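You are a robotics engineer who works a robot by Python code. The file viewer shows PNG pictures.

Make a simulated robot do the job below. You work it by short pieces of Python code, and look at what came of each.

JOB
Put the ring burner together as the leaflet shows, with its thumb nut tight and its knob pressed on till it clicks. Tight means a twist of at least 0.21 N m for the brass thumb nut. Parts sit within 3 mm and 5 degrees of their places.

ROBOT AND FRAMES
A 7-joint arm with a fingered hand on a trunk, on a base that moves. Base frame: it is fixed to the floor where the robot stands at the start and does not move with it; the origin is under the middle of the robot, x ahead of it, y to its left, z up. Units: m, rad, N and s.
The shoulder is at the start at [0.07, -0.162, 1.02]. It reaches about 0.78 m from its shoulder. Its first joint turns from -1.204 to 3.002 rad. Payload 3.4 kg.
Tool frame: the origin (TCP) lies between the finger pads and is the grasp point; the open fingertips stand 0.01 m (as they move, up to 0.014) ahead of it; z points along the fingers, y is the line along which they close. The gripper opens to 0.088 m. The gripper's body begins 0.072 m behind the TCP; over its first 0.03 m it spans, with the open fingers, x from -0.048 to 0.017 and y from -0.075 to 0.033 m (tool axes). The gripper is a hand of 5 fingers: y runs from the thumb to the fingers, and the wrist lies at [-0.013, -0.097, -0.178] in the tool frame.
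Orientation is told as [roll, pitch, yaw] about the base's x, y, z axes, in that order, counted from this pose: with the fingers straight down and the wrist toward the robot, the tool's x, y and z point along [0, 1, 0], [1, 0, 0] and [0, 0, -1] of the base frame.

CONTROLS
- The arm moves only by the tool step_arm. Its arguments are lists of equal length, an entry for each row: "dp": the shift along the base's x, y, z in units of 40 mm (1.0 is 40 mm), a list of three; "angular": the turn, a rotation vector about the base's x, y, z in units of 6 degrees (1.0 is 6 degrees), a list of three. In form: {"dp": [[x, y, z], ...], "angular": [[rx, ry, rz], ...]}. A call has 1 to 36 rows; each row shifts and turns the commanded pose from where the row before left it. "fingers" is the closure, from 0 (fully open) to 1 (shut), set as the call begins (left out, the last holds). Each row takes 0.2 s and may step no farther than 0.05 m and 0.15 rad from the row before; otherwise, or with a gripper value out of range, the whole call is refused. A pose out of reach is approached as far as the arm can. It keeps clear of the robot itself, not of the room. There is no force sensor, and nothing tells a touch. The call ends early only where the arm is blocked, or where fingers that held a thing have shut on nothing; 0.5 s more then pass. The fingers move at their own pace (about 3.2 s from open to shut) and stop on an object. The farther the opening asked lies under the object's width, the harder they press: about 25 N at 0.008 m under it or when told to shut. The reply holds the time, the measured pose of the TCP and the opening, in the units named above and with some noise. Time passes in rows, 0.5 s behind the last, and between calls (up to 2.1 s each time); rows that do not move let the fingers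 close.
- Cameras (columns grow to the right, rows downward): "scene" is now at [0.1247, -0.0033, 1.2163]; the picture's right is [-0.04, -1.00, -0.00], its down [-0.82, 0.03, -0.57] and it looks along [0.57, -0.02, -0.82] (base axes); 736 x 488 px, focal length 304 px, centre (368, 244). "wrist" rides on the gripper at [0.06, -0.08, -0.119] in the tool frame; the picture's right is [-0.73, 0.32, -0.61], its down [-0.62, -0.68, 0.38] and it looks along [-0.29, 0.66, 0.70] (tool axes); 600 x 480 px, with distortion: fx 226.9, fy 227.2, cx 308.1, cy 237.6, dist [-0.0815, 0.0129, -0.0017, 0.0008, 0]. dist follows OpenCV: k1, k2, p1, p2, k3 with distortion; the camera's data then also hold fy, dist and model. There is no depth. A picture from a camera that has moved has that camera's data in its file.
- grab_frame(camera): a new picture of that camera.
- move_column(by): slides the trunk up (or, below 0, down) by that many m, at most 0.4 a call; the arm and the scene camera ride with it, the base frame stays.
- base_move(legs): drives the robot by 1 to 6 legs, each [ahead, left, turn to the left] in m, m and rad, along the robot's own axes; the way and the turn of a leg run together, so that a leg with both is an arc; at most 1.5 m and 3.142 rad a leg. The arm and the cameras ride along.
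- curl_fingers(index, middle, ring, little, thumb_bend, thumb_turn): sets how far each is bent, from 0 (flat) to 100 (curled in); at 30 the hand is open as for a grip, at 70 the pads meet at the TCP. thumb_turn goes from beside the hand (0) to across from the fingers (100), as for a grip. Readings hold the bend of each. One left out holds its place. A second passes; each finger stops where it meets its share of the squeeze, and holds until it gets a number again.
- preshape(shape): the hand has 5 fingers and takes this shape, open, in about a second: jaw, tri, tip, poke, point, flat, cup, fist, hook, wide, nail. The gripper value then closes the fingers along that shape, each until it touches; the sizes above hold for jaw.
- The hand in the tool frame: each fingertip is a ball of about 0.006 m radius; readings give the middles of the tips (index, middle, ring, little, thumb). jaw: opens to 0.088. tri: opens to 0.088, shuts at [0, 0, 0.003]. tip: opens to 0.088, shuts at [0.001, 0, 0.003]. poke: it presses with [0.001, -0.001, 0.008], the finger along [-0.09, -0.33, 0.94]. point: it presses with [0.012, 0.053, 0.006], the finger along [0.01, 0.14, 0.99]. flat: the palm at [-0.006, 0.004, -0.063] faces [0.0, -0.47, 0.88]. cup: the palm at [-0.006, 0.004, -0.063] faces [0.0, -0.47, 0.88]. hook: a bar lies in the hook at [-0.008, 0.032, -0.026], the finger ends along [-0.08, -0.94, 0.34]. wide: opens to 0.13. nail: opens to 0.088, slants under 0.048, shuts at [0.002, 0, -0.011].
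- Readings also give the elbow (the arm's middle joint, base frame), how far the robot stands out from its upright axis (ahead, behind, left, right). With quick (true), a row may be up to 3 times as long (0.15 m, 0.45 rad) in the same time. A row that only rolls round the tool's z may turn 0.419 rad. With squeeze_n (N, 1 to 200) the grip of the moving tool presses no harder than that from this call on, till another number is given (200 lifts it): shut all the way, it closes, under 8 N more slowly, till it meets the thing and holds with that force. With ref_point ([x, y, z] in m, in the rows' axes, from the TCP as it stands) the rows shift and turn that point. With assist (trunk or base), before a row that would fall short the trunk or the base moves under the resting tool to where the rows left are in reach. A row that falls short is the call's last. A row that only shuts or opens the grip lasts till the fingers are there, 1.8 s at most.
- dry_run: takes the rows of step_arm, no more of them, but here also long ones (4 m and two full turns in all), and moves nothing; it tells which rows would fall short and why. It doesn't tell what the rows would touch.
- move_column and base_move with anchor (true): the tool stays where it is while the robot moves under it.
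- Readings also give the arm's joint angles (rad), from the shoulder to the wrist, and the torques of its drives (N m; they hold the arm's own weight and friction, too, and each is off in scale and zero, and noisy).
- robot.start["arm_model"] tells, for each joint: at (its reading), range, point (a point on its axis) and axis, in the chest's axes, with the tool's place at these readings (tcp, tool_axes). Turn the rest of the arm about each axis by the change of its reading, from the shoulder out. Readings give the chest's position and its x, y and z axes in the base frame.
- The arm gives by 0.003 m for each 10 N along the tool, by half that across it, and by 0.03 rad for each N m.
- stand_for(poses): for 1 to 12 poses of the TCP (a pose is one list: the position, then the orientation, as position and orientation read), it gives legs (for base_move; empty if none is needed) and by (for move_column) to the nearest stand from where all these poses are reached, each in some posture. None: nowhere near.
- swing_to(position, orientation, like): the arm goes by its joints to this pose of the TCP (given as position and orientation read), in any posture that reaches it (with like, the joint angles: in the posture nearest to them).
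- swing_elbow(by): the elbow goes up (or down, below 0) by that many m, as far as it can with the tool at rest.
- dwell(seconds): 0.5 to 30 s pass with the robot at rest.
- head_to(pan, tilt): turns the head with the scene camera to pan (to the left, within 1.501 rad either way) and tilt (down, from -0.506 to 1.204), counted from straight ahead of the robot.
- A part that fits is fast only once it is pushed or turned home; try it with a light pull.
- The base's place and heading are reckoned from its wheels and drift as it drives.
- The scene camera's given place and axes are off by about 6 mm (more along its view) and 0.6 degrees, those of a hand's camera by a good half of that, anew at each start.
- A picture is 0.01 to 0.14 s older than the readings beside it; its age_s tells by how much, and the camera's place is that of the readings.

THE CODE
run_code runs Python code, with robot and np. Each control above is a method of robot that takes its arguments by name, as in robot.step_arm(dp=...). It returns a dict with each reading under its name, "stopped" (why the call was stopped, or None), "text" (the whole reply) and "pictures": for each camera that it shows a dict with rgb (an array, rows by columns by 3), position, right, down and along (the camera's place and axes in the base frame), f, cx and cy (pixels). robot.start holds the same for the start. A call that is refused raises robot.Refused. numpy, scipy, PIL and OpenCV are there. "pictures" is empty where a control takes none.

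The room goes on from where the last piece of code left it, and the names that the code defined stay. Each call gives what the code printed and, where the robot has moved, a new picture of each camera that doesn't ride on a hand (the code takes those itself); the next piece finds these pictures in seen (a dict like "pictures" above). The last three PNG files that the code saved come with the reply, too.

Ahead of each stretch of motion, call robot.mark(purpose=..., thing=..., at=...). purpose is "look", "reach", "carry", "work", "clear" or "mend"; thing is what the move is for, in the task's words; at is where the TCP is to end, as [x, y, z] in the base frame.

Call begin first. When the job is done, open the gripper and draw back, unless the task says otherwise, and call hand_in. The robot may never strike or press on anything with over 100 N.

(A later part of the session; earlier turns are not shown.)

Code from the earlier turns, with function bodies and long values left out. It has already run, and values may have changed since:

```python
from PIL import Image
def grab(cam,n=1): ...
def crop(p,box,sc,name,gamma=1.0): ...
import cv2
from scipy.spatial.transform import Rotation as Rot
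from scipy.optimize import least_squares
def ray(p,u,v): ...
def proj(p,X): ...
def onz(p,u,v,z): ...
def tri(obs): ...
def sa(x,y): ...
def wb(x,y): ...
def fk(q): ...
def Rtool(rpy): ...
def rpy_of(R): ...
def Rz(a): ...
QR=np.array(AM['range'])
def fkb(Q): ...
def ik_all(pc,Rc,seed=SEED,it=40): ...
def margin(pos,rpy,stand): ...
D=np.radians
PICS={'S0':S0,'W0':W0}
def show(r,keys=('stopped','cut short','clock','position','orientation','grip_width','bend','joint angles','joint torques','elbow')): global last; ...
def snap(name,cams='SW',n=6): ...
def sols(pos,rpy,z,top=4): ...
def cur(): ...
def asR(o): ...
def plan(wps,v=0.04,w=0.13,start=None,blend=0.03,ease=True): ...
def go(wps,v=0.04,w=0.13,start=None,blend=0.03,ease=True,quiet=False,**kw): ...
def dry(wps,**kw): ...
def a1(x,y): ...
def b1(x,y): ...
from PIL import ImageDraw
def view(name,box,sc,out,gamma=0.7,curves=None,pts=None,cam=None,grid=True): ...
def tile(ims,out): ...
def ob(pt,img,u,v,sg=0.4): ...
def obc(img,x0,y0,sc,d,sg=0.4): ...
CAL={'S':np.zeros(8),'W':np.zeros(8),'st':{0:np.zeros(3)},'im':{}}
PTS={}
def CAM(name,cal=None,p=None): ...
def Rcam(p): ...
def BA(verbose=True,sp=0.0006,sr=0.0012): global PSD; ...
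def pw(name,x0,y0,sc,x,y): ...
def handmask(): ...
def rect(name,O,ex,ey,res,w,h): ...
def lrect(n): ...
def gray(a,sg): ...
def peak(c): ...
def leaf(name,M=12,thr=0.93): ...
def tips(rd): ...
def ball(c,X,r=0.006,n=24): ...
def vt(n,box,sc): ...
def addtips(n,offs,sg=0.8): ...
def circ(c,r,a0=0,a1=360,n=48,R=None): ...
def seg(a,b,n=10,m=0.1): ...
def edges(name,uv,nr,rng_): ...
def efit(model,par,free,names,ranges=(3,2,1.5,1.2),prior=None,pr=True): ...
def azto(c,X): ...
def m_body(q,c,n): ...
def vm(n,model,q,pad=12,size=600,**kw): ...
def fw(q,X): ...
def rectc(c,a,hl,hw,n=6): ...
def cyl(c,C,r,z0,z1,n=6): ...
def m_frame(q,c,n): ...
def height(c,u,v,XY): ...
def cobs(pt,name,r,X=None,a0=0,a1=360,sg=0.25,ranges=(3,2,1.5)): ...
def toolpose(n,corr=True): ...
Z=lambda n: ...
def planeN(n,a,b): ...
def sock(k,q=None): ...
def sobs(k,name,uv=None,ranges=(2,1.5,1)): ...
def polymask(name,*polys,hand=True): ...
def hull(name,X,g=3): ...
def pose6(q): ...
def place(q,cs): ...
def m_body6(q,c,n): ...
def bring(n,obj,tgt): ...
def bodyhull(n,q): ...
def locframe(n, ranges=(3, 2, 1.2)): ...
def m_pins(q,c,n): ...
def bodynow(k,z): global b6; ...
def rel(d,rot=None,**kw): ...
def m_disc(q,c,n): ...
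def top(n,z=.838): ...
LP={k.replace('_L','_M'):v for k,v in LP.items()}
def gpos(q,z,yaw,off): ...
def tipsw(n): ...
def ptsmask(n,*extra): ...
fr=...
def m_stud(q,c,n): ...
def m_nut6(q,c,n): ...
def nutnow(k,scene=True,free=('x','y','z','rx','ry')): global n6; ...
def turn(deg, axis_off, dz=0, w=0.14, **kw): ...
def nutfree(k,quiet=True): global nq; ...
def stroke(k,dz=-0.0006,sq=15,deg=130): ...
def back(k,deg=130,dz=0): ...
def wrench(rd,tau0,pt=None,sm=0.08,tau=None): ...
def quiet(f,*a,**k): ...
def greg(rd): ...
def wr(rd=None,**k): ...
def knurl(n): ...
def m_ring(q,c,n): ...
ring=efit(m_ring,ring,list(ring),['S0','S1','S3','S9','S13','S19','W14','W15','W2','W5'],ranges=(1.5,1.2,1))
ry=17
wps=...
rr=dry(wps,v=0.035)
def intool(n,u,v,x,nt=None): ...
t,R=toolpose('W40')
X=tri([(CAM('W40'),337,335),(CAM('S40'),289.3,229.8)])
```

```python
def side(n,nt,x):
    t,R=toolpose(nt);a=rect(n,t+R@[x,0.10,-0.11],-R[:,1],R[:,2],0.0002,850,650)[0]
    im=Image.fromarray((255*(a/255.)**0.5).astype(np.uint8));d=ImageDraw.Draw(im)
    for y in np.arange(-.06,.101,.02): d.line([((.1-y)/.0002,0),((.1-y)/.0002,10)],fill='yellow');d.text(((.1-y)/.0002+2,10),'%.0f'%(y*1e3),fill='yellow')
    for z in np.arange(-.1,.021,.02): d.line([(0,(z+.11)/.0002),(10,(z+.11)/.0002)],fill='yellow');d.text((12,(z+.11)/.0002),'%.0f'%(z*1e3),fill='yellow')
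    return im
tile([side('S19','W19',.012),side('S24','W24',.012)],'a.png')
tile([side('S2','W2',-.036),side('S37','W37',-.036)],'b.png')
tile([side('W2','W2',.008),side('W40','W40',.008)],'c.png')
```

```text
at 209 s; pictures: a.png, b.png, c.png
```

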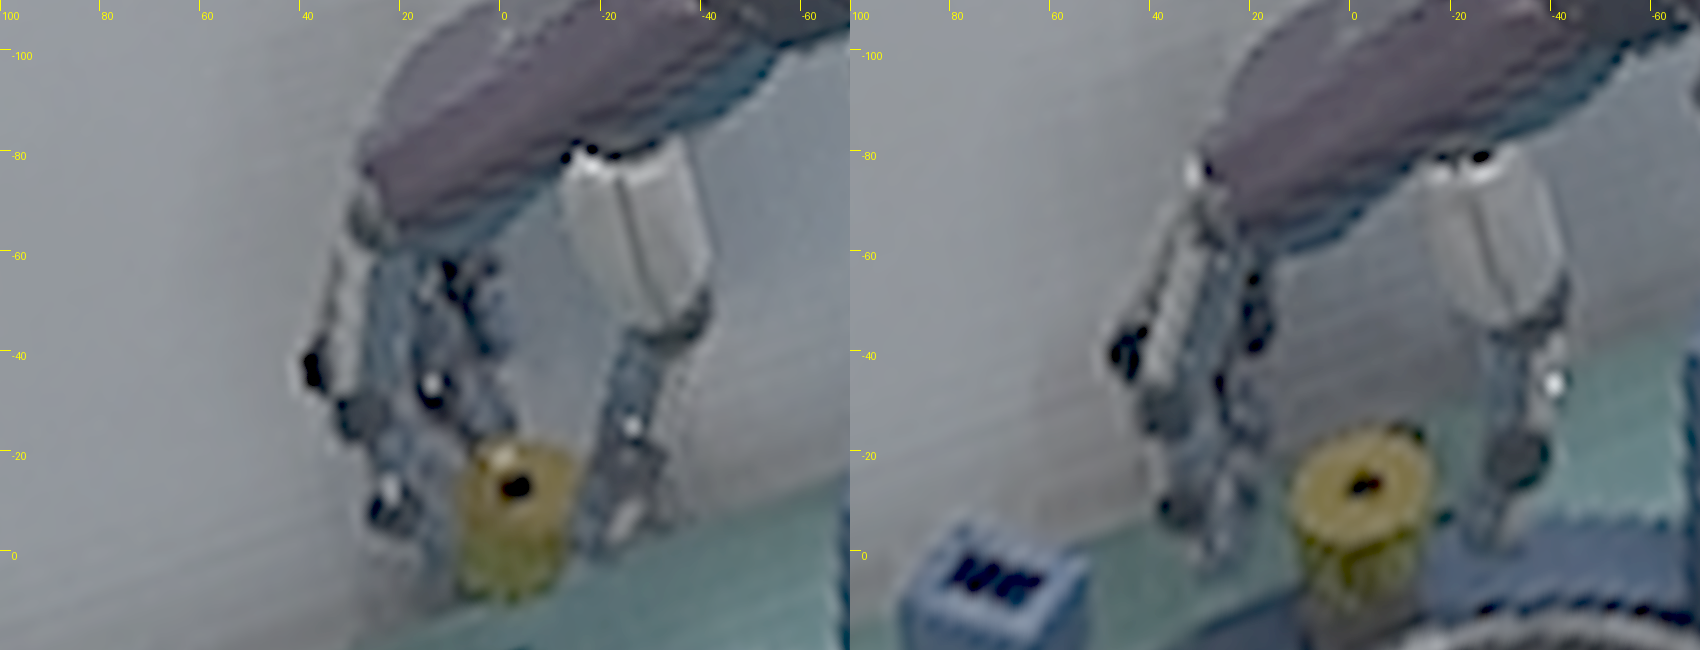

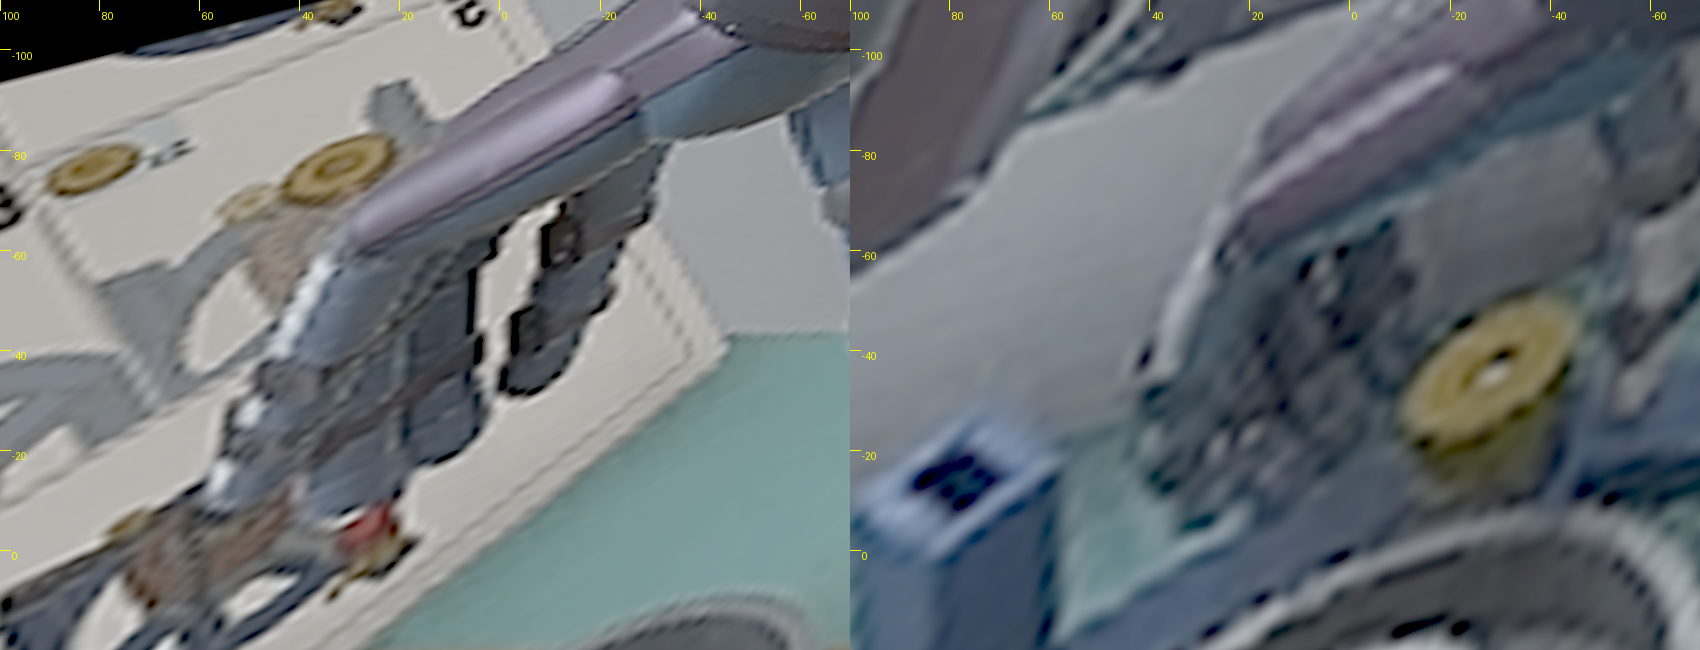

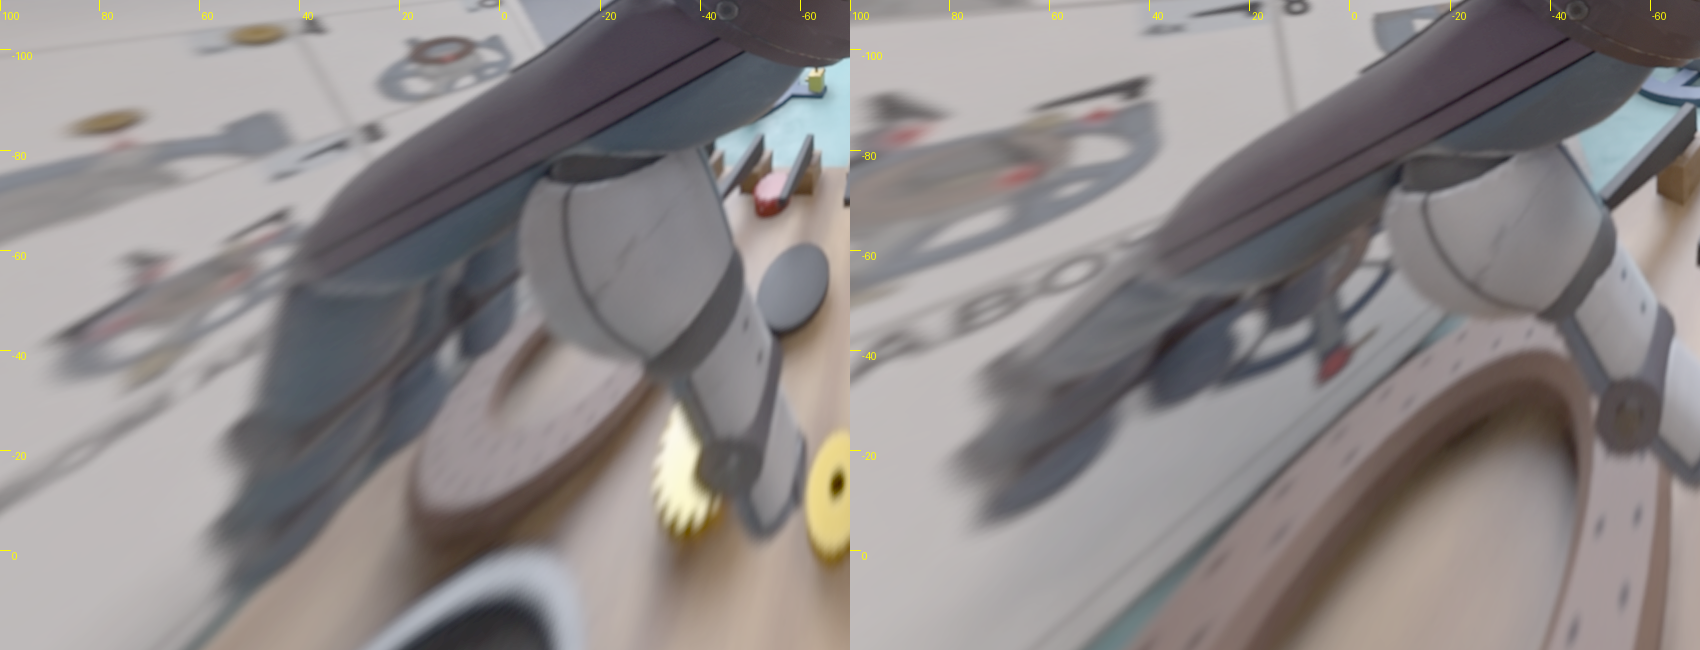

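```python
r=robot.curl_fingers(index=6,middle=8,ring=8,little=6,thumb_bend=17);show(r,('grip_width','fingertips','bend','shape'))
snap('41')
ft=np.array(last['fingertips']);d=ft[:3]-ft[4];print(np.hypot(d[:,1],d[:,2]),np.degrees(np.arctan2(d[:,2],d[:,1])))
tile([side('W41','W41',.008),view('W41',(230,170,420,420),3,None,0.5,curves=[ball(CAM('W41'),X) for X in tipsw('W41')])],'a.png')
```

```text
grip_width 0.1197
  shape fingers
  bend [7.0, 11.0, 8.0, 5.0, 25.0, 100.0]
  fingertips [[0.0085, 0.0748, -0.0151], [-0.0101, 0.077, -0.0055], [-0.0263, 0.075, -0.0137], [-0.0427, 0.0623, -0.0279], [-0.0122, -0.0575, -0.0029]]
[0.1329 0.1345 0.1329] [-5.2686 -1.1074 -4.6598]
at 210 s; pictures: scene, a.png
```

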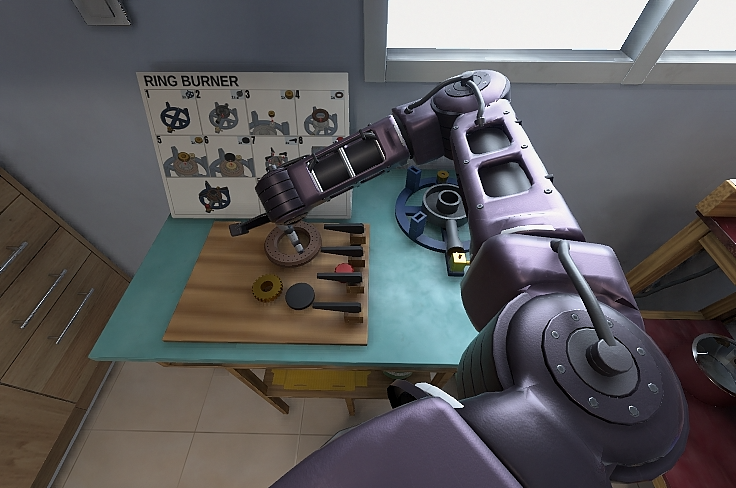

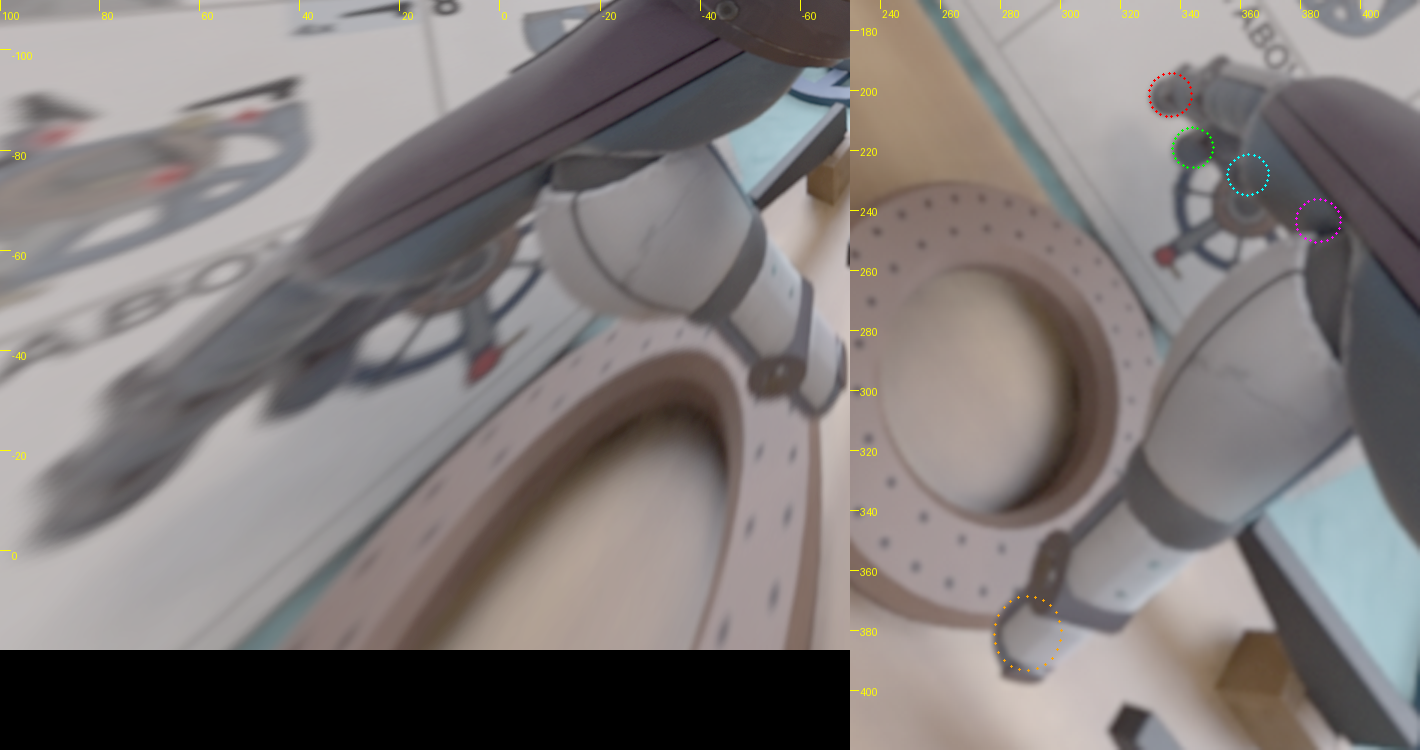

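```python
print('thumb IP',intool('W41',297,361,-0.003))
r=robot.curl_fingers(middle=4,thumb_bend=13);show(r,('grip_width','fingertips','bend'))
snap('42','W')
ft=np.array(last['fingertips']);d=ft[:3]-ft[4];print(np.hypot(d[:,1],d[:,2]),np.degrees(np.arctan2(d[:,2],d[:,1])))
PICS['W42']['mask']=PICS['W40']['mask'].copy();cv2.fillPoly(PICS['W42']['mask'],[np.array([(270,400),(275,370),(320,310),(350,360),(300,410)],np.int32)],0)
rg=efit(m_ring,ring,['x','y'],['W42'],ranges=(2,1.5,1))
def ringgrasp(ft,yaw,zt):
    m=(ft[0]+ft[2])/2;d=m-ft[4];a=np.arctan2(d[2],d[1])
    R=asR(yaw)@Rot.from_euler('x',-a).as_matrix();P=ft[[0,2,4]]@R.T
    so=least_squares(lambda c:np.hypot(P[:,0]-c[0],P[:,1]-c[1])-c[2],[0,0,.067]);print('rho',so.x[2],'tilt',np.degrees(a))
    return np.array([rg['x']-so.x[0],rg['y']-so.x[1],zt-P[:,2].mean()]),R
G=ringgrasp(ft,ry,0.8425);TW=G[0]+ft@G[1].T;print(G[0],rpy_of(G[1]));print(TW,np.hypot(TW[:,0]-rg['x'],TW[:,1]-rg['y']))
Pl=np.array([PTS[k] for k in LP if k in PTS]);nl=np.linalg.svd(Pl-Pl.mean(0))[2][2];nl*=-np.sign(nl[0]);print('to leaflet',(TW-Pl.mean(0))@nl)
rr=dry([G],v=0.012,start=toolpose('W42'))
```

```text
thumb IP [-0.003  -0.0507 -0.0181]
  grip_width 0.1211
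  bend [7.0, 4.0, 8.0, 5.0, 19.0, 100.0]
  fingertips [[0.0085, 0.0748, -0.0151], [-0.0092, 0.0838, -0.0119], [-0.0263, 0.075, -0.0137], [-0.0439, 0.0607, -0.0276], [-0.0115, -0.0589, -0.0036]]
[0.1342 0.1429 0.1343] [-4.9161 -3.3288 -4.3136]
{'x': '0.5666(0.1)', 'y': '0.2819(0.1)'} n 128 mad 0.13
rho 0.06826677791861123 tilt -4.614766577888438
[0.5546 0.2877 0.8342] [-0.      0.0805  0.2967]
[[0.6246 0.318  0.8432]
 [0.6381 0.3036 0.8393]
 [0.6348 0.2847 0.8418]
 [0.6274 0.264  0.8568]
 [0.5021 0.2596 0.8425]] [0.0683 0.0747 0.0683 0.0634 0.0683]
to leaflet [0.0285 0.014  0.0166 0.0293 0.1268]
6 every row is in reach
fingertips at the last pose, as now bent (base frame): [[0.625, 0.318, 0.844], [0.638, 0.305, 0.84], [0.635, 0.286, 0.842], [0.627, 0.266, 0.857], [0.502, 0.259, 0.844]]
at 211 s; pictures: scene
```

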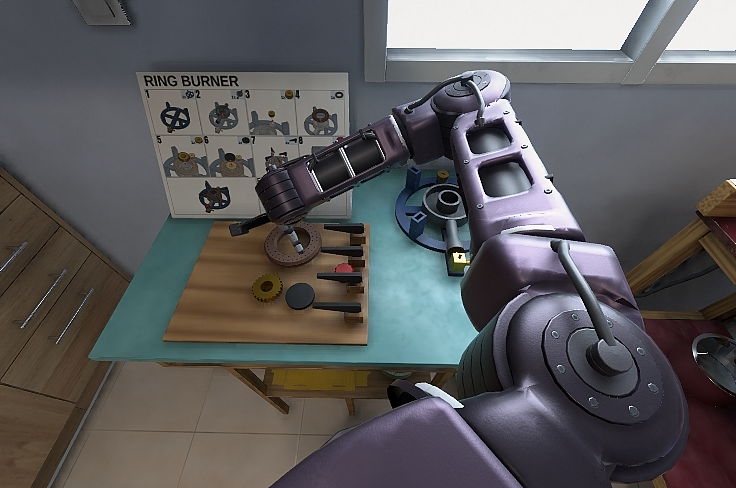

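```python
robot.mark(purpose='reach',thing='flame ring',at=G[0].round(4).tolist())
r=go([(G[0]+[0,0,0.022],G[1]),G],v=0.009,w=0.04,blend=0.005,start=toolpose('W42'),quiet=True);print(last['fingertips']);w=wr(pt=[0,0,0],sm=.2)
snap('43','W');print(toolpose('W43')[0],tipsw('W43'))
r=robot.curl_fingers(index=30,middle=30,ring=30,thumb_bend=45);show(r,('grip_width','fingertips','bend','position','orientation'));w=wr(pt=[0,0,0],sm=.2)
snap('44');print(toolpose('W44')[0],tipsw('W44'))
tile([view(n,(190,180,420,420),4,None,0.6,curves=m_ring(rg,CAM(n),'')[:2]+[ball(CAM(n),X) for X in tipsw(n)]) for n in('W43','W44')],'a.png')
```

```text
position [0.5556, 0.2885, 0.8357]
  orientation [0.002, 0.085, 0.298]
  grip_width 0.1212
  joint torques [10.74, 0.52, 4.16, 0.81, -0.39, -0.01, -0.06]
  joints allow a turn about the tool's z of [1.571, -0.873]
[[0.0085, 0.0748, -0.0151], [-0.0092, 0.0838, -0.0119], [-0.0263, 0.075, -0.0137], [-0.0439, 0.0607, -0.0276], [-0.0115, -0.0589, -0.0036]]
  hand exerts F [ 0.2  0.  -0.3] M [ 0.068 -0.014  0.015] sd [0.74 1.08 1.08 0.18 0.15 0.09]
[0.5553 0.2881 0.8354] [[0.6252 0.3186 0.8442]
 [0.6388 0.3042 0.8403]
 [0.6356 0.2853 0.8428]
 [0.6282 0.2647 0.8579]
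 [0.5029 0.26   0.8439]]
  position [0.5587, 0.2884, 0.8408]
  orientation [0.0, 0.075, 0.296]
  grip_width 0.1128
  bend [13.0, 18.0, 19.0, 5.0, 0.0, 100.0]
  fingertips [[0.0041, 0.0672, -0.0086], [-0.0079, 0.0665, 0.0002], [-0.0217, 0.064, -0.0045], [-0.0439, 0.0607, -0.0276], [-0.0109, -0.0589, -0.0045]]
  hand exerts F [-4.1  1.6 -8.3] M [-0.031 -0.034 -0.063] sd [0.74 1.08 1.08 0.18 0.15 0.09]
[0.5577 0.2874 0.8396] [[0.6212 0.311  0.8432]
 [0.6234 0.2991 0.8345]
 [0.6253 0.2853 0.8393]
 [0.6303 0.2636 0.8626]
 [0.505  0.2599 0.8485]]
at 214 s; pictures: scene, a.png
```

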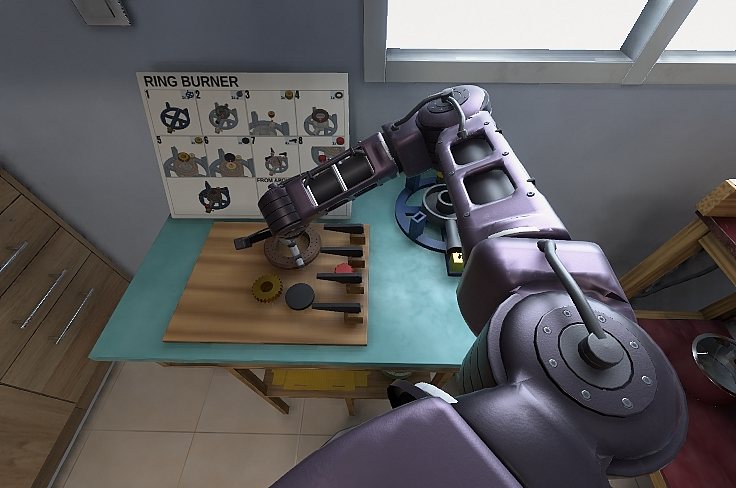

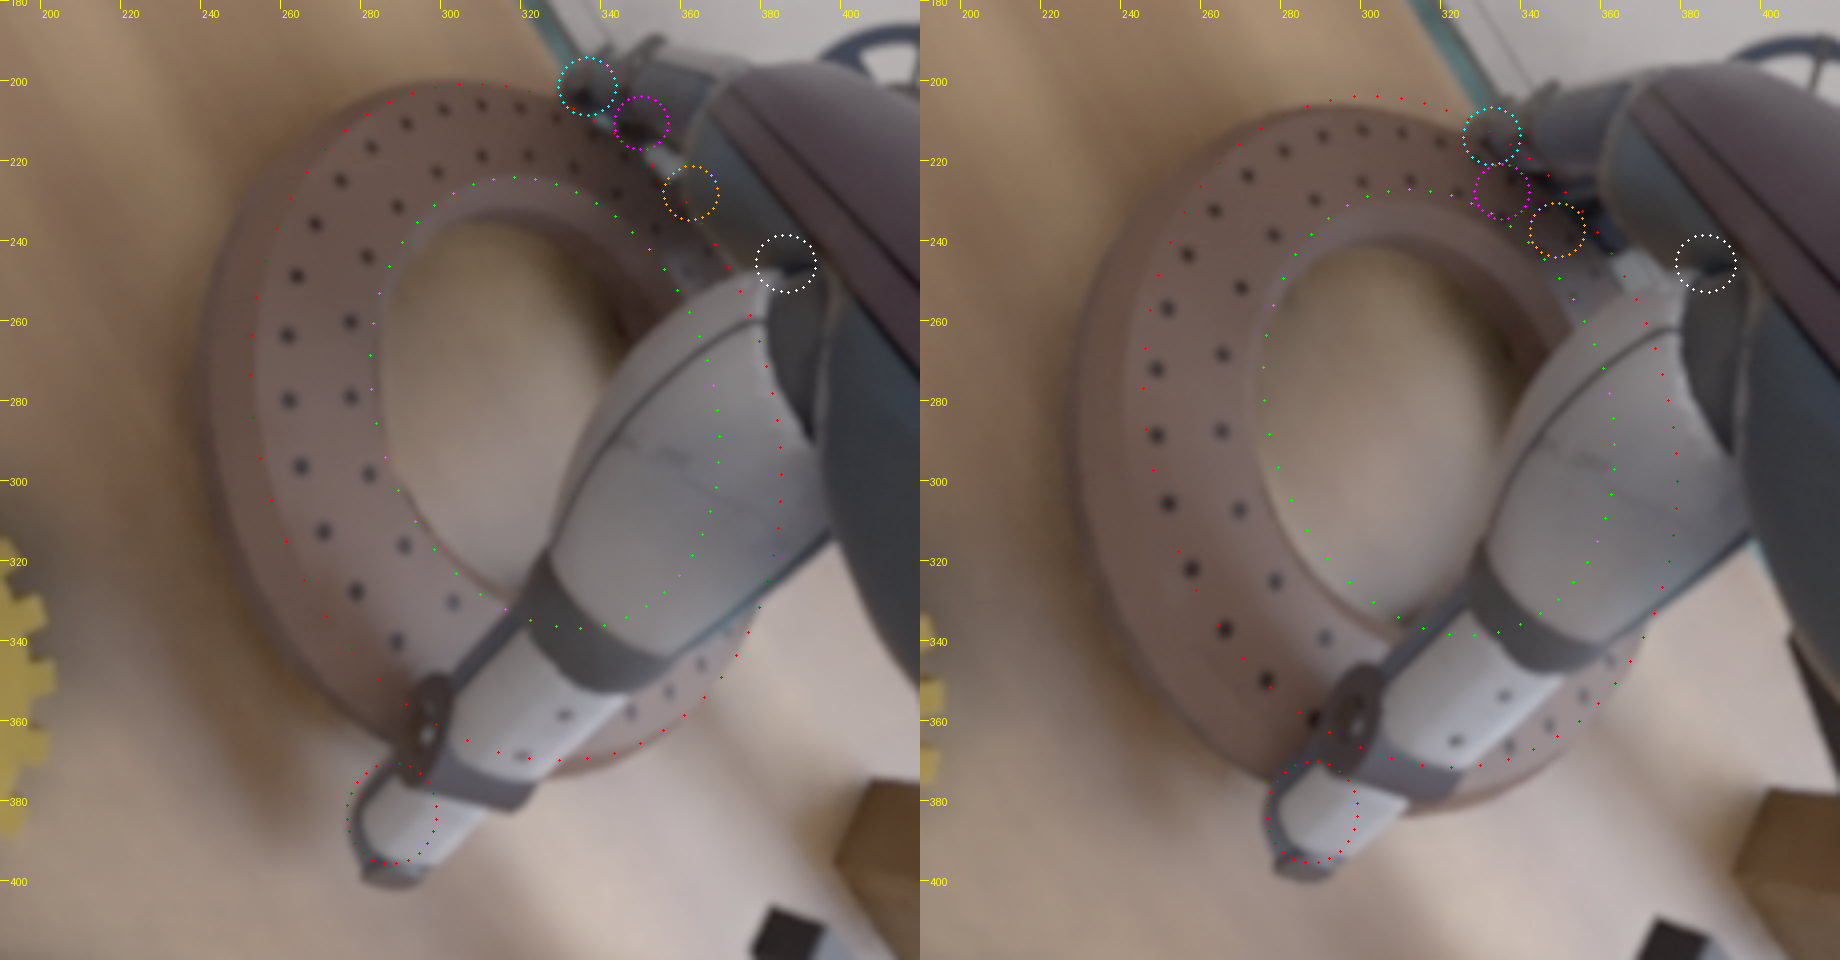

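```python
robot.mark(purpose='carry',thing='flame ring',at=[fr['x']-.01,fr['y']+.006,0.866])
r=rel([0,0,0.016],v=0.004,quiet=True);print(last['fingertips'],last['bend']);w=wr(pt=[0,0,0],sm=.2)
snap('45')
def m_ring6(q,c,n):
    g=dict(ring,x=0,y=0);return place(q,[cv-[0,0,ring['zb']] for cv in m_ring(g,dict(position=c['position']-[q['x'],q['y'],0]),n)])
WPOLY=[(326,208),(345,192),(400,190),(520,243),(600,218),(600,480),(455,480),(450,385),(395,322),(352,355),(300,402),(275,402),(273,375),(322,315),(332,275),(355,250),(330,222)]
for n in('W44','W45'): polymask(n,WPOLY,hand=False)
tile([view(n,(190,180,420,420),4,None,0.6,curves=m_ring(rg,CAM(n),'')[:2]+[ball(CAM(n),X) for X in tipsw(n)]) for n in('W45',)]+[view('S45',(240,200,350,290),8,None,curves=m_ring(rg,CAM('S45'),'')[:3])],'a.png')
```

```text
position [0.5539, 0.2881, 0.8513]
  orientation [0.001, 0.084, 0.298]
  grip_width 0.0952
  joint torques [9.72, -0.9, 3.86, 1.45, -0.12, 0.0, -0.04]
  joints allow a turn about the tool's z of [1.396, -0.873]
[[0.002, 0.06, -0.0026], [-0.0094, 0.0525, 0.0052], [-0.02, 0.0497, 0.0011], [-0.0439, 0.0607, -0.0276], [-0.0106, -0.0502, -0.0008]] [21.0, 28.0, 31.0, 5.0, 12.0, 100.0]
  hand exerts F [-2.   0.1 -1. ] M [-0.02  -0.179 -0.096] sd [0.74 1.08 1.06 0.18 0.15 0.09]
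at 216 s; pictures: scene, a.png
```

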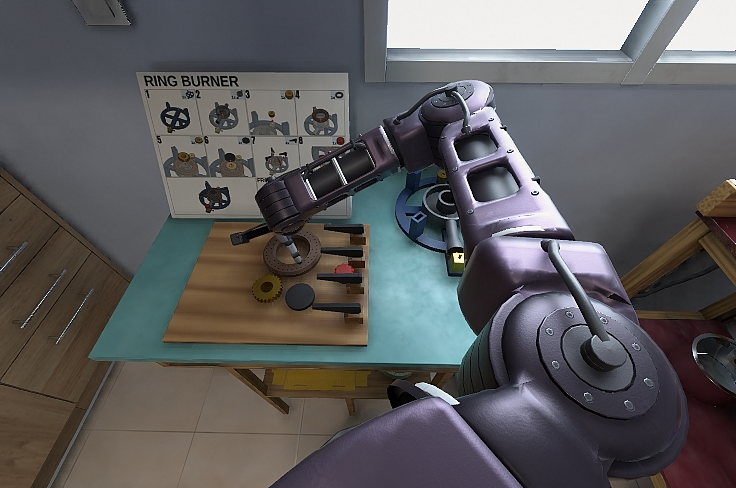

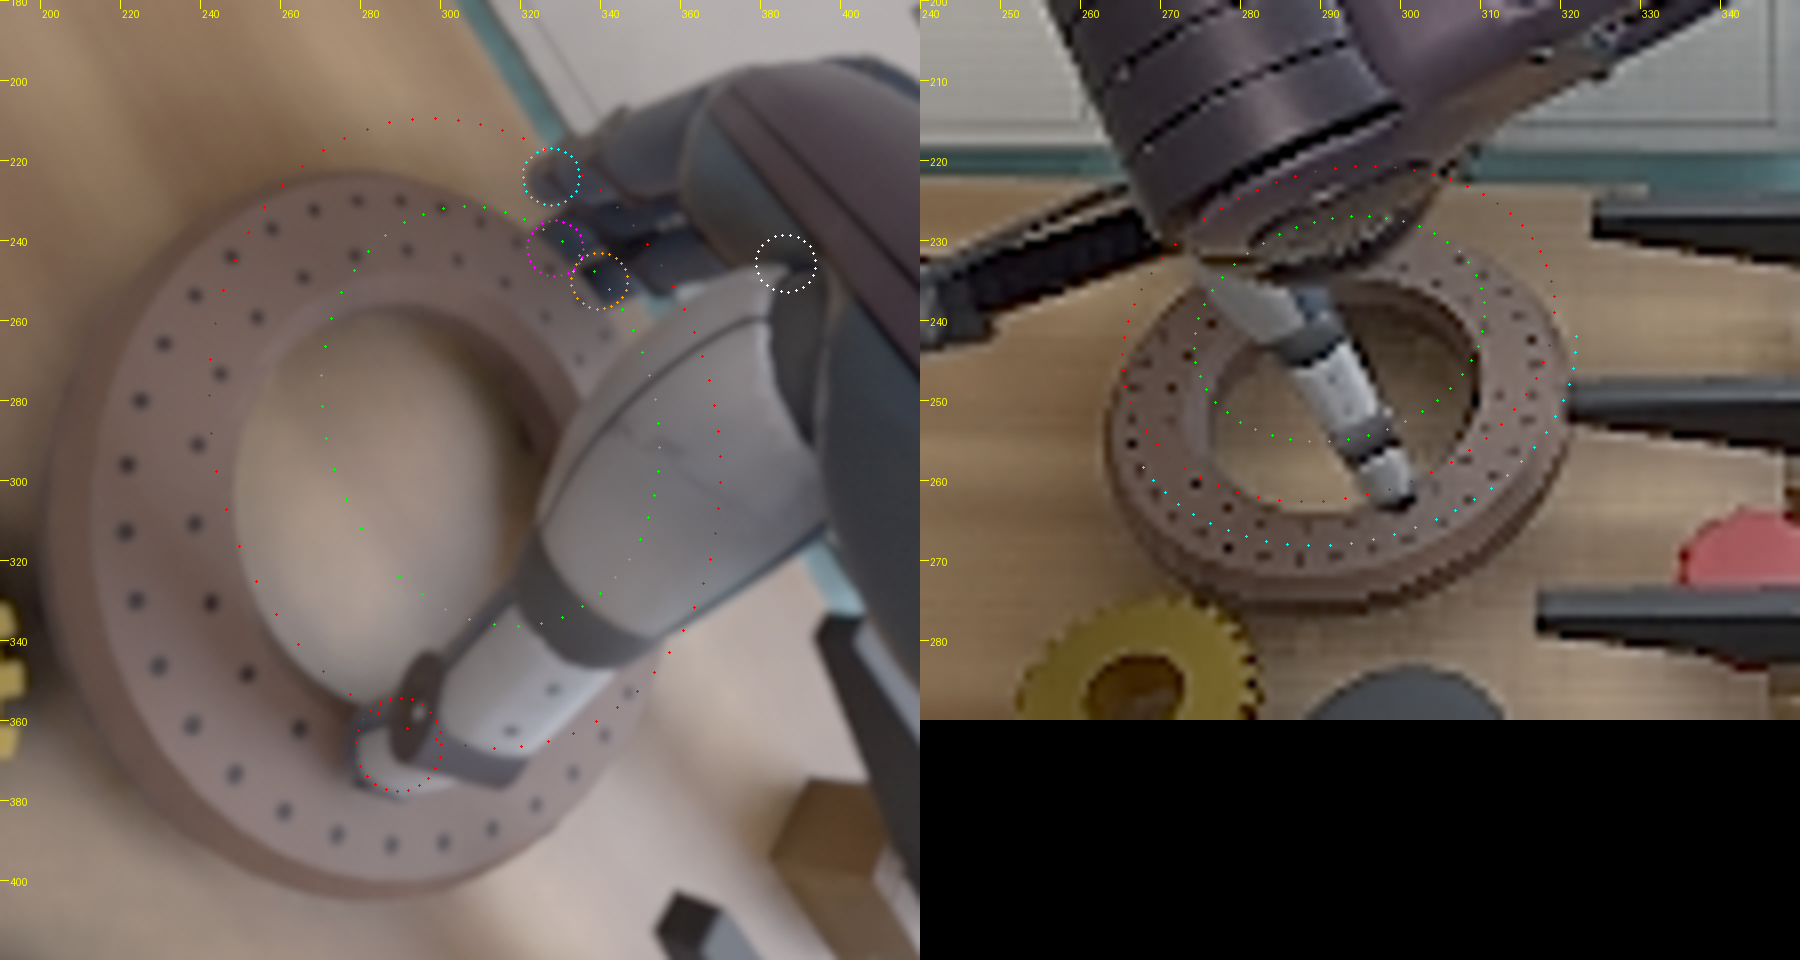

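```python
X=onz(CAM('S45'),291,250,.850);rg=dict(ring,x=X[0],y=X[1])
polymask('W45',[(320,222),(345,200),(400,190),(520,243),(600,218),(600,480),(455,480),(450,385),(395,318),(352,350),(322,380),(285,383),(274,360),(320,310),(332,275),(320,245)],hand=False)
rg=efit(m_ring,rg,['x','y'],['W45'],ranges=(5,3,2,1.5,1))
r6=efit(m_ring6,dict(x=rg['x'],y=rg['y'],z=ring['zb'],rx=0,ry=0,a=0),['x','y','z','rx','ry'],['W45'],ranges=(2,1.5,1))
ST=(0.047,0.131,0.605)
for zs_ in (1.15,1.08,1.25):
  for yaw in (25,40):
    P_=np.array([rg['x'],rg['y'],.843])-asR(yaw)@[-.005,.047,0];Q_=np.array([fr['x'],fr['y'],.88])-asR(yaw)@[-.005,.047,0]
    print(zs_,yaw,[float(margin(p_,[0,D(pt),D(yaw)],ST+(zs_,))[0]) for p_,pt in [(P_,0),(P_,-10),(P_,-20),(P_+[0,0,.08],-15),((P_+Q_)/2+[0,0,.07],-15),(Q_+[0,0,.04],-15),(Q_,-15)]])
def m_sup(q,c,n):
    L,h,t2,b=q['L'],q['h'],q['t'],q['b'];tq,Rq=pose6(q);sd=np.sign((Rq.T@(c['position']-tq))[1])
    o=[seg([-b+.006,s_*t2,0],[L,s_*t2,0],24,.04) for s_ in(1,-1)]+[seg([L,-t2,0],[L,t2,0],5,.2),seg([L,sd*t2,0],[L,sd*t2,-q['ht']],4,.2),seg([L,sd*t2,-q['ht']],[q['k'],sd*t2,-h],20,.06),seg([-b,sd*t2,-.005],[-b,sd*t2,-h],6,.15),seg([-b,sd*t2,-h],[q['k'],sd*t2,-h],8,.1)]
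    return place(q,o)
for nm,a,b in [('tip1',(685,860),(268,678)),('tip2',(738,740),(412,493)),('tip3',(788,636),(535,330)),('tip4',(833,544),(652,184))]: print(nm,tri([pw('S0',30,0,4,*a),pw('S1',410,140,7,b[0]-6,b[1]+8)]))
view('W7',(260,320,390,480),7,'a.png',0.6);view('W15',(300,350,450,480),7,'b.png',0.6);view('W2',(335,305,415,450),8,'c.png',0.6)
```

```text
{'x': '0.5446(0.1)', 'y': '0.2808(0.1)'} n 91 mad 0.23
{'x': '0.5447(0.1)', 'y': '0.2807(0.1)', 'z': '0.8356(0.2)', 'rx': '-0.0003(5.4)', 'ry': '-0.0007(4.6)'} n 95 mad 0.15
1.15 25 [0.23, 0.08, 0.13, 0.05, 0.04, 0.5, 0.55]
1.15 40 [0.31, 0.24, 0.21, 0.07, 0.17, 0.57, 0.65]
1.08 25 [0.19, 0.05, -1.0, 0.02, 0.0, 0.45, 0.47]
1.08 40 [0.22, 0.12, 0.06, 0.02, 0.13, 0.5, 0.52]
1.25 25 [0.25, 0.26, 0.31, 0.16, 0.22, 0.66, 0.76]
1.25 40 [0.48, 0.42, 0.5, 0.26, 0.34, 0.8, 0.9]
tip1 (array([0.4037, 0.2298, 0.8761]), [0.0007, 0.0007])
tip2 (array([0.4604, 0.2235, 0.8791]), [0.0007, 0.0007])
tip3 (array([0.5207, 0.2183, 0.8776]), [0.0012, 0.0012])
tip4 (array([0.5799, 0.2117, 0.8779]), [0.0014, 0.0014])
at 216 s; pictures: a.png, b.png, c.png
```

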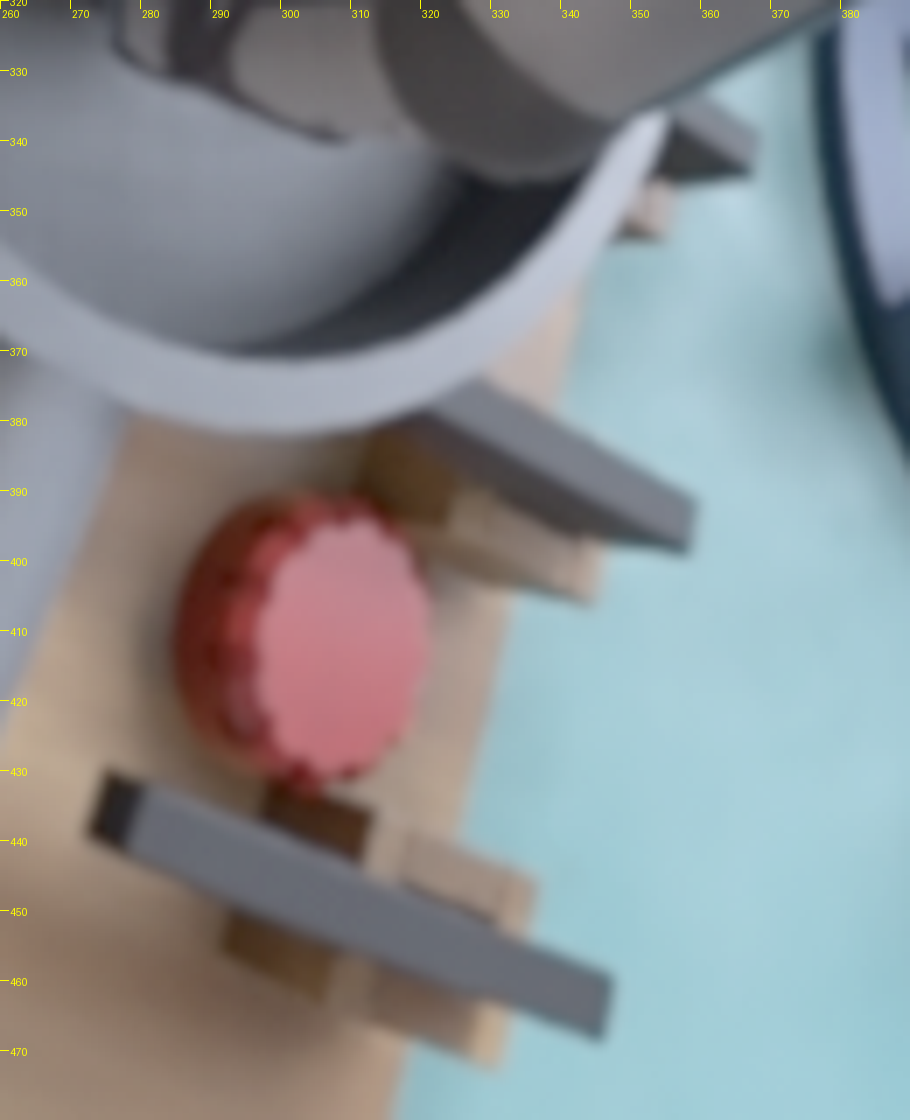

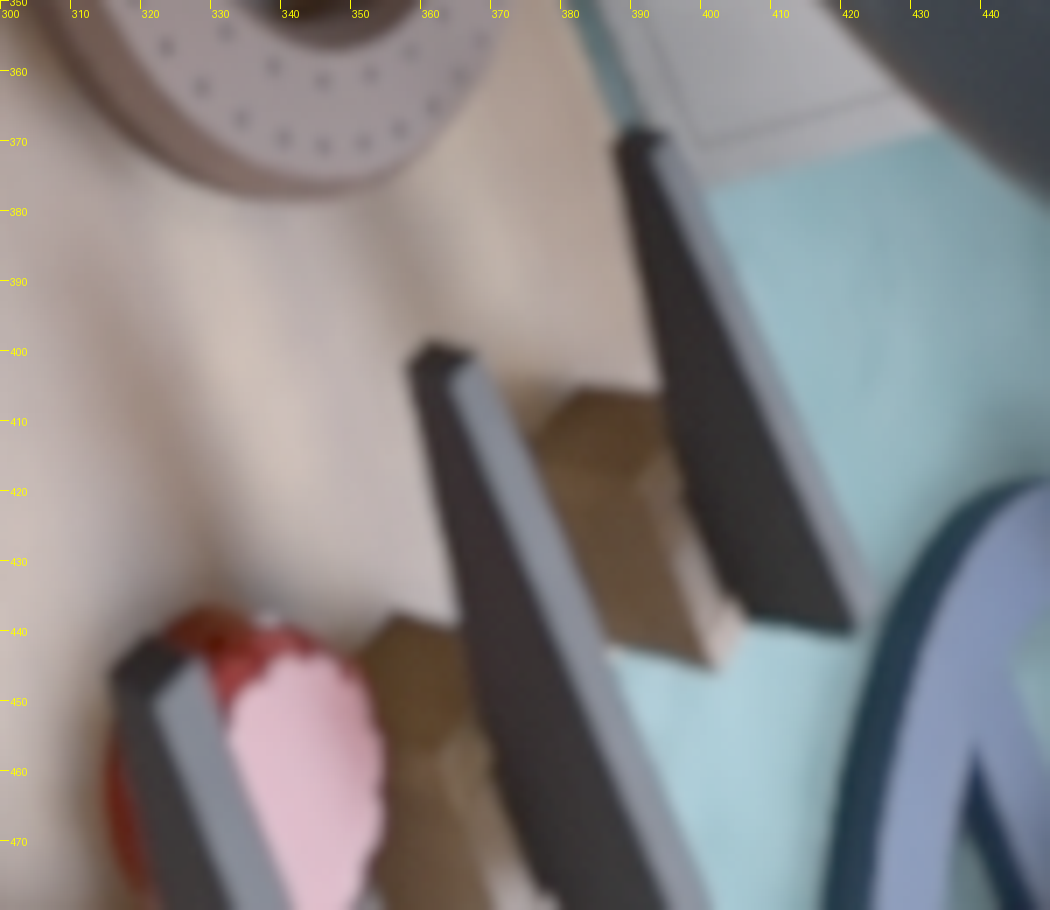

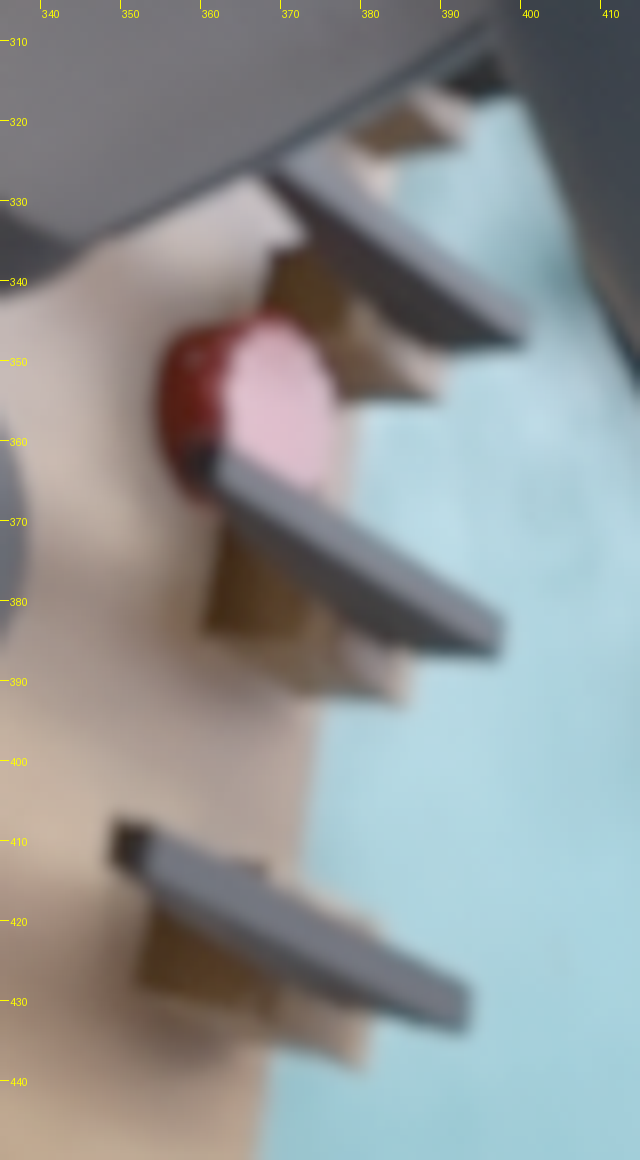

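```python
def margin2(pos,rpy,stand):
    x,y,h,z=stand;Rb=Rz(h)
    Q,E=ik_all(Rb.T@(np.array(pos)-[x,y,z]),Rb.T@Rtool(rpy))
    k=Q[:,2]<0.3;Q=Q[k]
    if len(Q)==0: return -1
    lo=QR[:,0].copy();lo[3]=0.35
    return round(float(np.minimum(Q-lo,QR[:,1]-Q).min(1).max()),2)
PS={'ring':([.5,.265,.845],-15,25),'ringup':([.5,.265,.92],-15,30),'ringP':([.605,-.085,.88],-15,25),'cap':([.439,.26,.843],0,0),'s1':([.397,.175,.87],0,-5.5),'s2':([.457,.17,.87],0,-5.5),'s3':([.516,.165,.87],0,-5.5),'s3up':([.516,.165,.92],0,-5.5),'s4':([.576,.16,.87],0,-5.5),'s1r':([.396,.16,.87],0,174.5),'s1rup':([.396,.16,.93],0,174.5),'s2r':([.456,.155,.87],0,174.5),'s2rup':([.456,.155,.93],0,174.5),'FL':([.728,-.004,.905],0,-51),'FLup':([.728,-.004,.94],0,-51),'NL':([.583,.011,.92],0,39),'NLb':([.592,.0,.92],0,-141),'NR':([.58,-.124,.93],0,-51),'FR':([.703,-.137,.905],0,39),'knobP':([.49,-.052,.89],0,0)}
print(list(PS))
for st_ in [(.047,.131,.605,1.15),(.047,.131,.605,1.3),(0.0,.131,.605,1.22),(0.0,.131,.605,1.3),(0.0,.08,.605,1.22),(0.0,.08,.605,1.3),(-.03,.12,.605,1.25),(0.02,.03,.605,1.25),(0.047,.131,.25,1.25)]:
    sh=np.array([st_[0],st_[1],st_[3]])+Rz(st_[2])@[.07,-.1615,0];cy=max(sh[1],.095)
    print(st_,'shelf %.3f'%(np.linalg.norm(sh-[.527,cy,1.346])-.31),[margin2(p_,[0,D(pt),D(y)],st_) for p_,pt,y in PS.values()])
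```

```text
['ring', 'ringup', 'ringP', 'cap', 's1', 's2', 's3', 's3up', 's4', 's1r', 's1rup', 's2r', 's2rup', 'FL', 'FLup', 'NL', 'NLb', 'NR', 'FR', 'knobP']
(0.047, 0.131, 0.605, 1.15) shelf 0.079 [0.08, 0.05, 0.56, 0.02, -1, -1, 0.0, 0.0, 0.11, 0.19, 0.2, 0.22, 0.13, 0.12, 0.27, 0.42, 0.04, 0.39, 0.68, 0.01]
(0.047, 0.131, 0.605, 1.3) shelf 0.029 [0.4, 0.26, 0.91, 0.1, 0.15, 0.07, 0.15, 0.06, 0.22, 0.39, 0.31, 0.27, 0.24, 0.31, 0.24, 0.66, 0.01, 0.23, 0.44, 0.35]
(0.0, 0.131, 0.605, 1.22) shelf 0.092 [0.33, 0.22, 0.86, 0.03, -1, 0.02, 0.16, 0.1, 0.29, 0.23, 0.22, 0.24, 0.15, 0.25, 0.23, 0.7, -1, 0.48, 0.25, 0.28]
(0.0, 0.131, 0.605, 1.3) shelf 0.075 [0.44, 0.35, 1.05, 0.12, 0.1, 0.12, 0.18, 0.17, 0.35, 0.27, 0.23, 0.3, 0.26, 0.38, 0.35, 0.86, -1, 0.29, -1, 0.48]
(0.0, 0.08, 0.605, 1.22) shelf 0.102 [0.19, 0.22, 0.77, 0.13, 0.0, 0.07, 0.17, 0.12, 0.24, 0.26, 0.25, 0.24, 0.18, 0.23, 0.24, 0.66, -1, 0.27, 0.52, 0.23]
(0.0, 0.08, 0.605, 1.3) shelf 0.085 [0.35, 0.28, 0.9, 0.18, 0.08, 0.09, 0.22, 0.18, 0.34, 0.29, 0.26, 0.29, 0.26, 0.32, 0.31, 0.82, -1, 0.2, 0.14, 0.43]
(-0.03, 0.12, 0.605, 1.25) shelf 0.114 [0.37, 0.33, 1.0, 0.16, 0.02, 0.11, 0.26, 0.2, 0.35, 0.26, 0.24, 0.18, 0.12, 0.2, 0.32, 0.82, -1, 0.25, -1, 0.44]
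(0.02, 0.03, 0.605, 1.25) shelf 0.093 [0.23, 0.21, 0.69, 0.11, 0.01, 0.06, 0.17, 0.15, 0.21, 0.34, 0.36, 0.3, 0.26, 0.22, 0.21, 0.61, -1, 0.0, 0.72, 0.21]
(0.047, 0.131, 0.25, 1.25) shelf 0.088 [0.35, 0.21, 0.83, 0.11, 0.01, 0.08, 0.15, 0.12, 0.3, 0.35, 0.36, 0.25, 0.21, 0.19, 0.2, 0.69, -1, 0.15, 0.46, 0.28]
at 216 s; pictures: none, as the robot has not moved
```

```python
robot.mark(purpose='mend',thing='flame ring',at=[0.50,0.2655,0.843])
r=robot.move_column(by=0.10);show(r)
snap('46')
r=robot.base_move(legs=[[0,0,-0.38]],anchor=True);show(r);print(last['robot x, y, heading'],last['chest position'],last['head pan, tilt'])
r=robot.head_to(pan=-0.33,tilt=0.95);show(r,('head pan, tilt',))
r=robot.preshape(shape='jaw');show(r,('bend','fingertips'))
snap('47')
view('W47',(0,0,600,480),2,'a.png',0.6,curves=m_ring(rg,CAM('W47'),'')[:2])
```

```text
clock 217.9
  position [0.5553, 0.2877, 0.9499]
  orientation [-0.002, 0.084, 0.299]
  grip_width 0.0815
  bend [21.0, 36.0, 35.0, 5.0, 36.0, 100.0]
  joint angles [1.58, 0.773, -1.995, 1.932, 0.815, -1.204, 1.724]
  joint torques [11.28, 0.22, 4.49, 0.74, -0.23, -0.08, -0.13]
  elbow [0.5043, 0.012, 1.2411]
  clock 221.6
  position [0.5554, 0.2864, 0.9521]
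  orientation [-0.001, 0.09, 0.296]
  grip_width 0.0815
  bend [21.0, 36.0, 35.0, 5.0, 36.0, 100.0]
  joint angles [1.541, 0.255, -1.916, 1.618, 0.923, -1.136, 1.539]
  joint torques [12.49, -0.5, 4.4, 0.33, -0.35, 0.05, -0.06]
  elbow [0.4561, 0.0063, 1.2266]
[0.0461, 0.1316, 0.227] [0.0471, 0.131, 1.248] [-0.679, 0.901]
  head pan, tilt [-0.33, 0.951]
  bend [29.0, 30.0, 31.0, 28.0, 35.0, 98.0]
  fingertips [[0.0044, 0.0496, 0.0025], [-0.0094, 0.0494, 0.0034], [-0.0228, 0.0503, 0.0002], [-0.0372, 0.0488, -0.0176], [-0.0007, -0.051, 0.0009]]
at 224 s; pictures: scene, a.png
```

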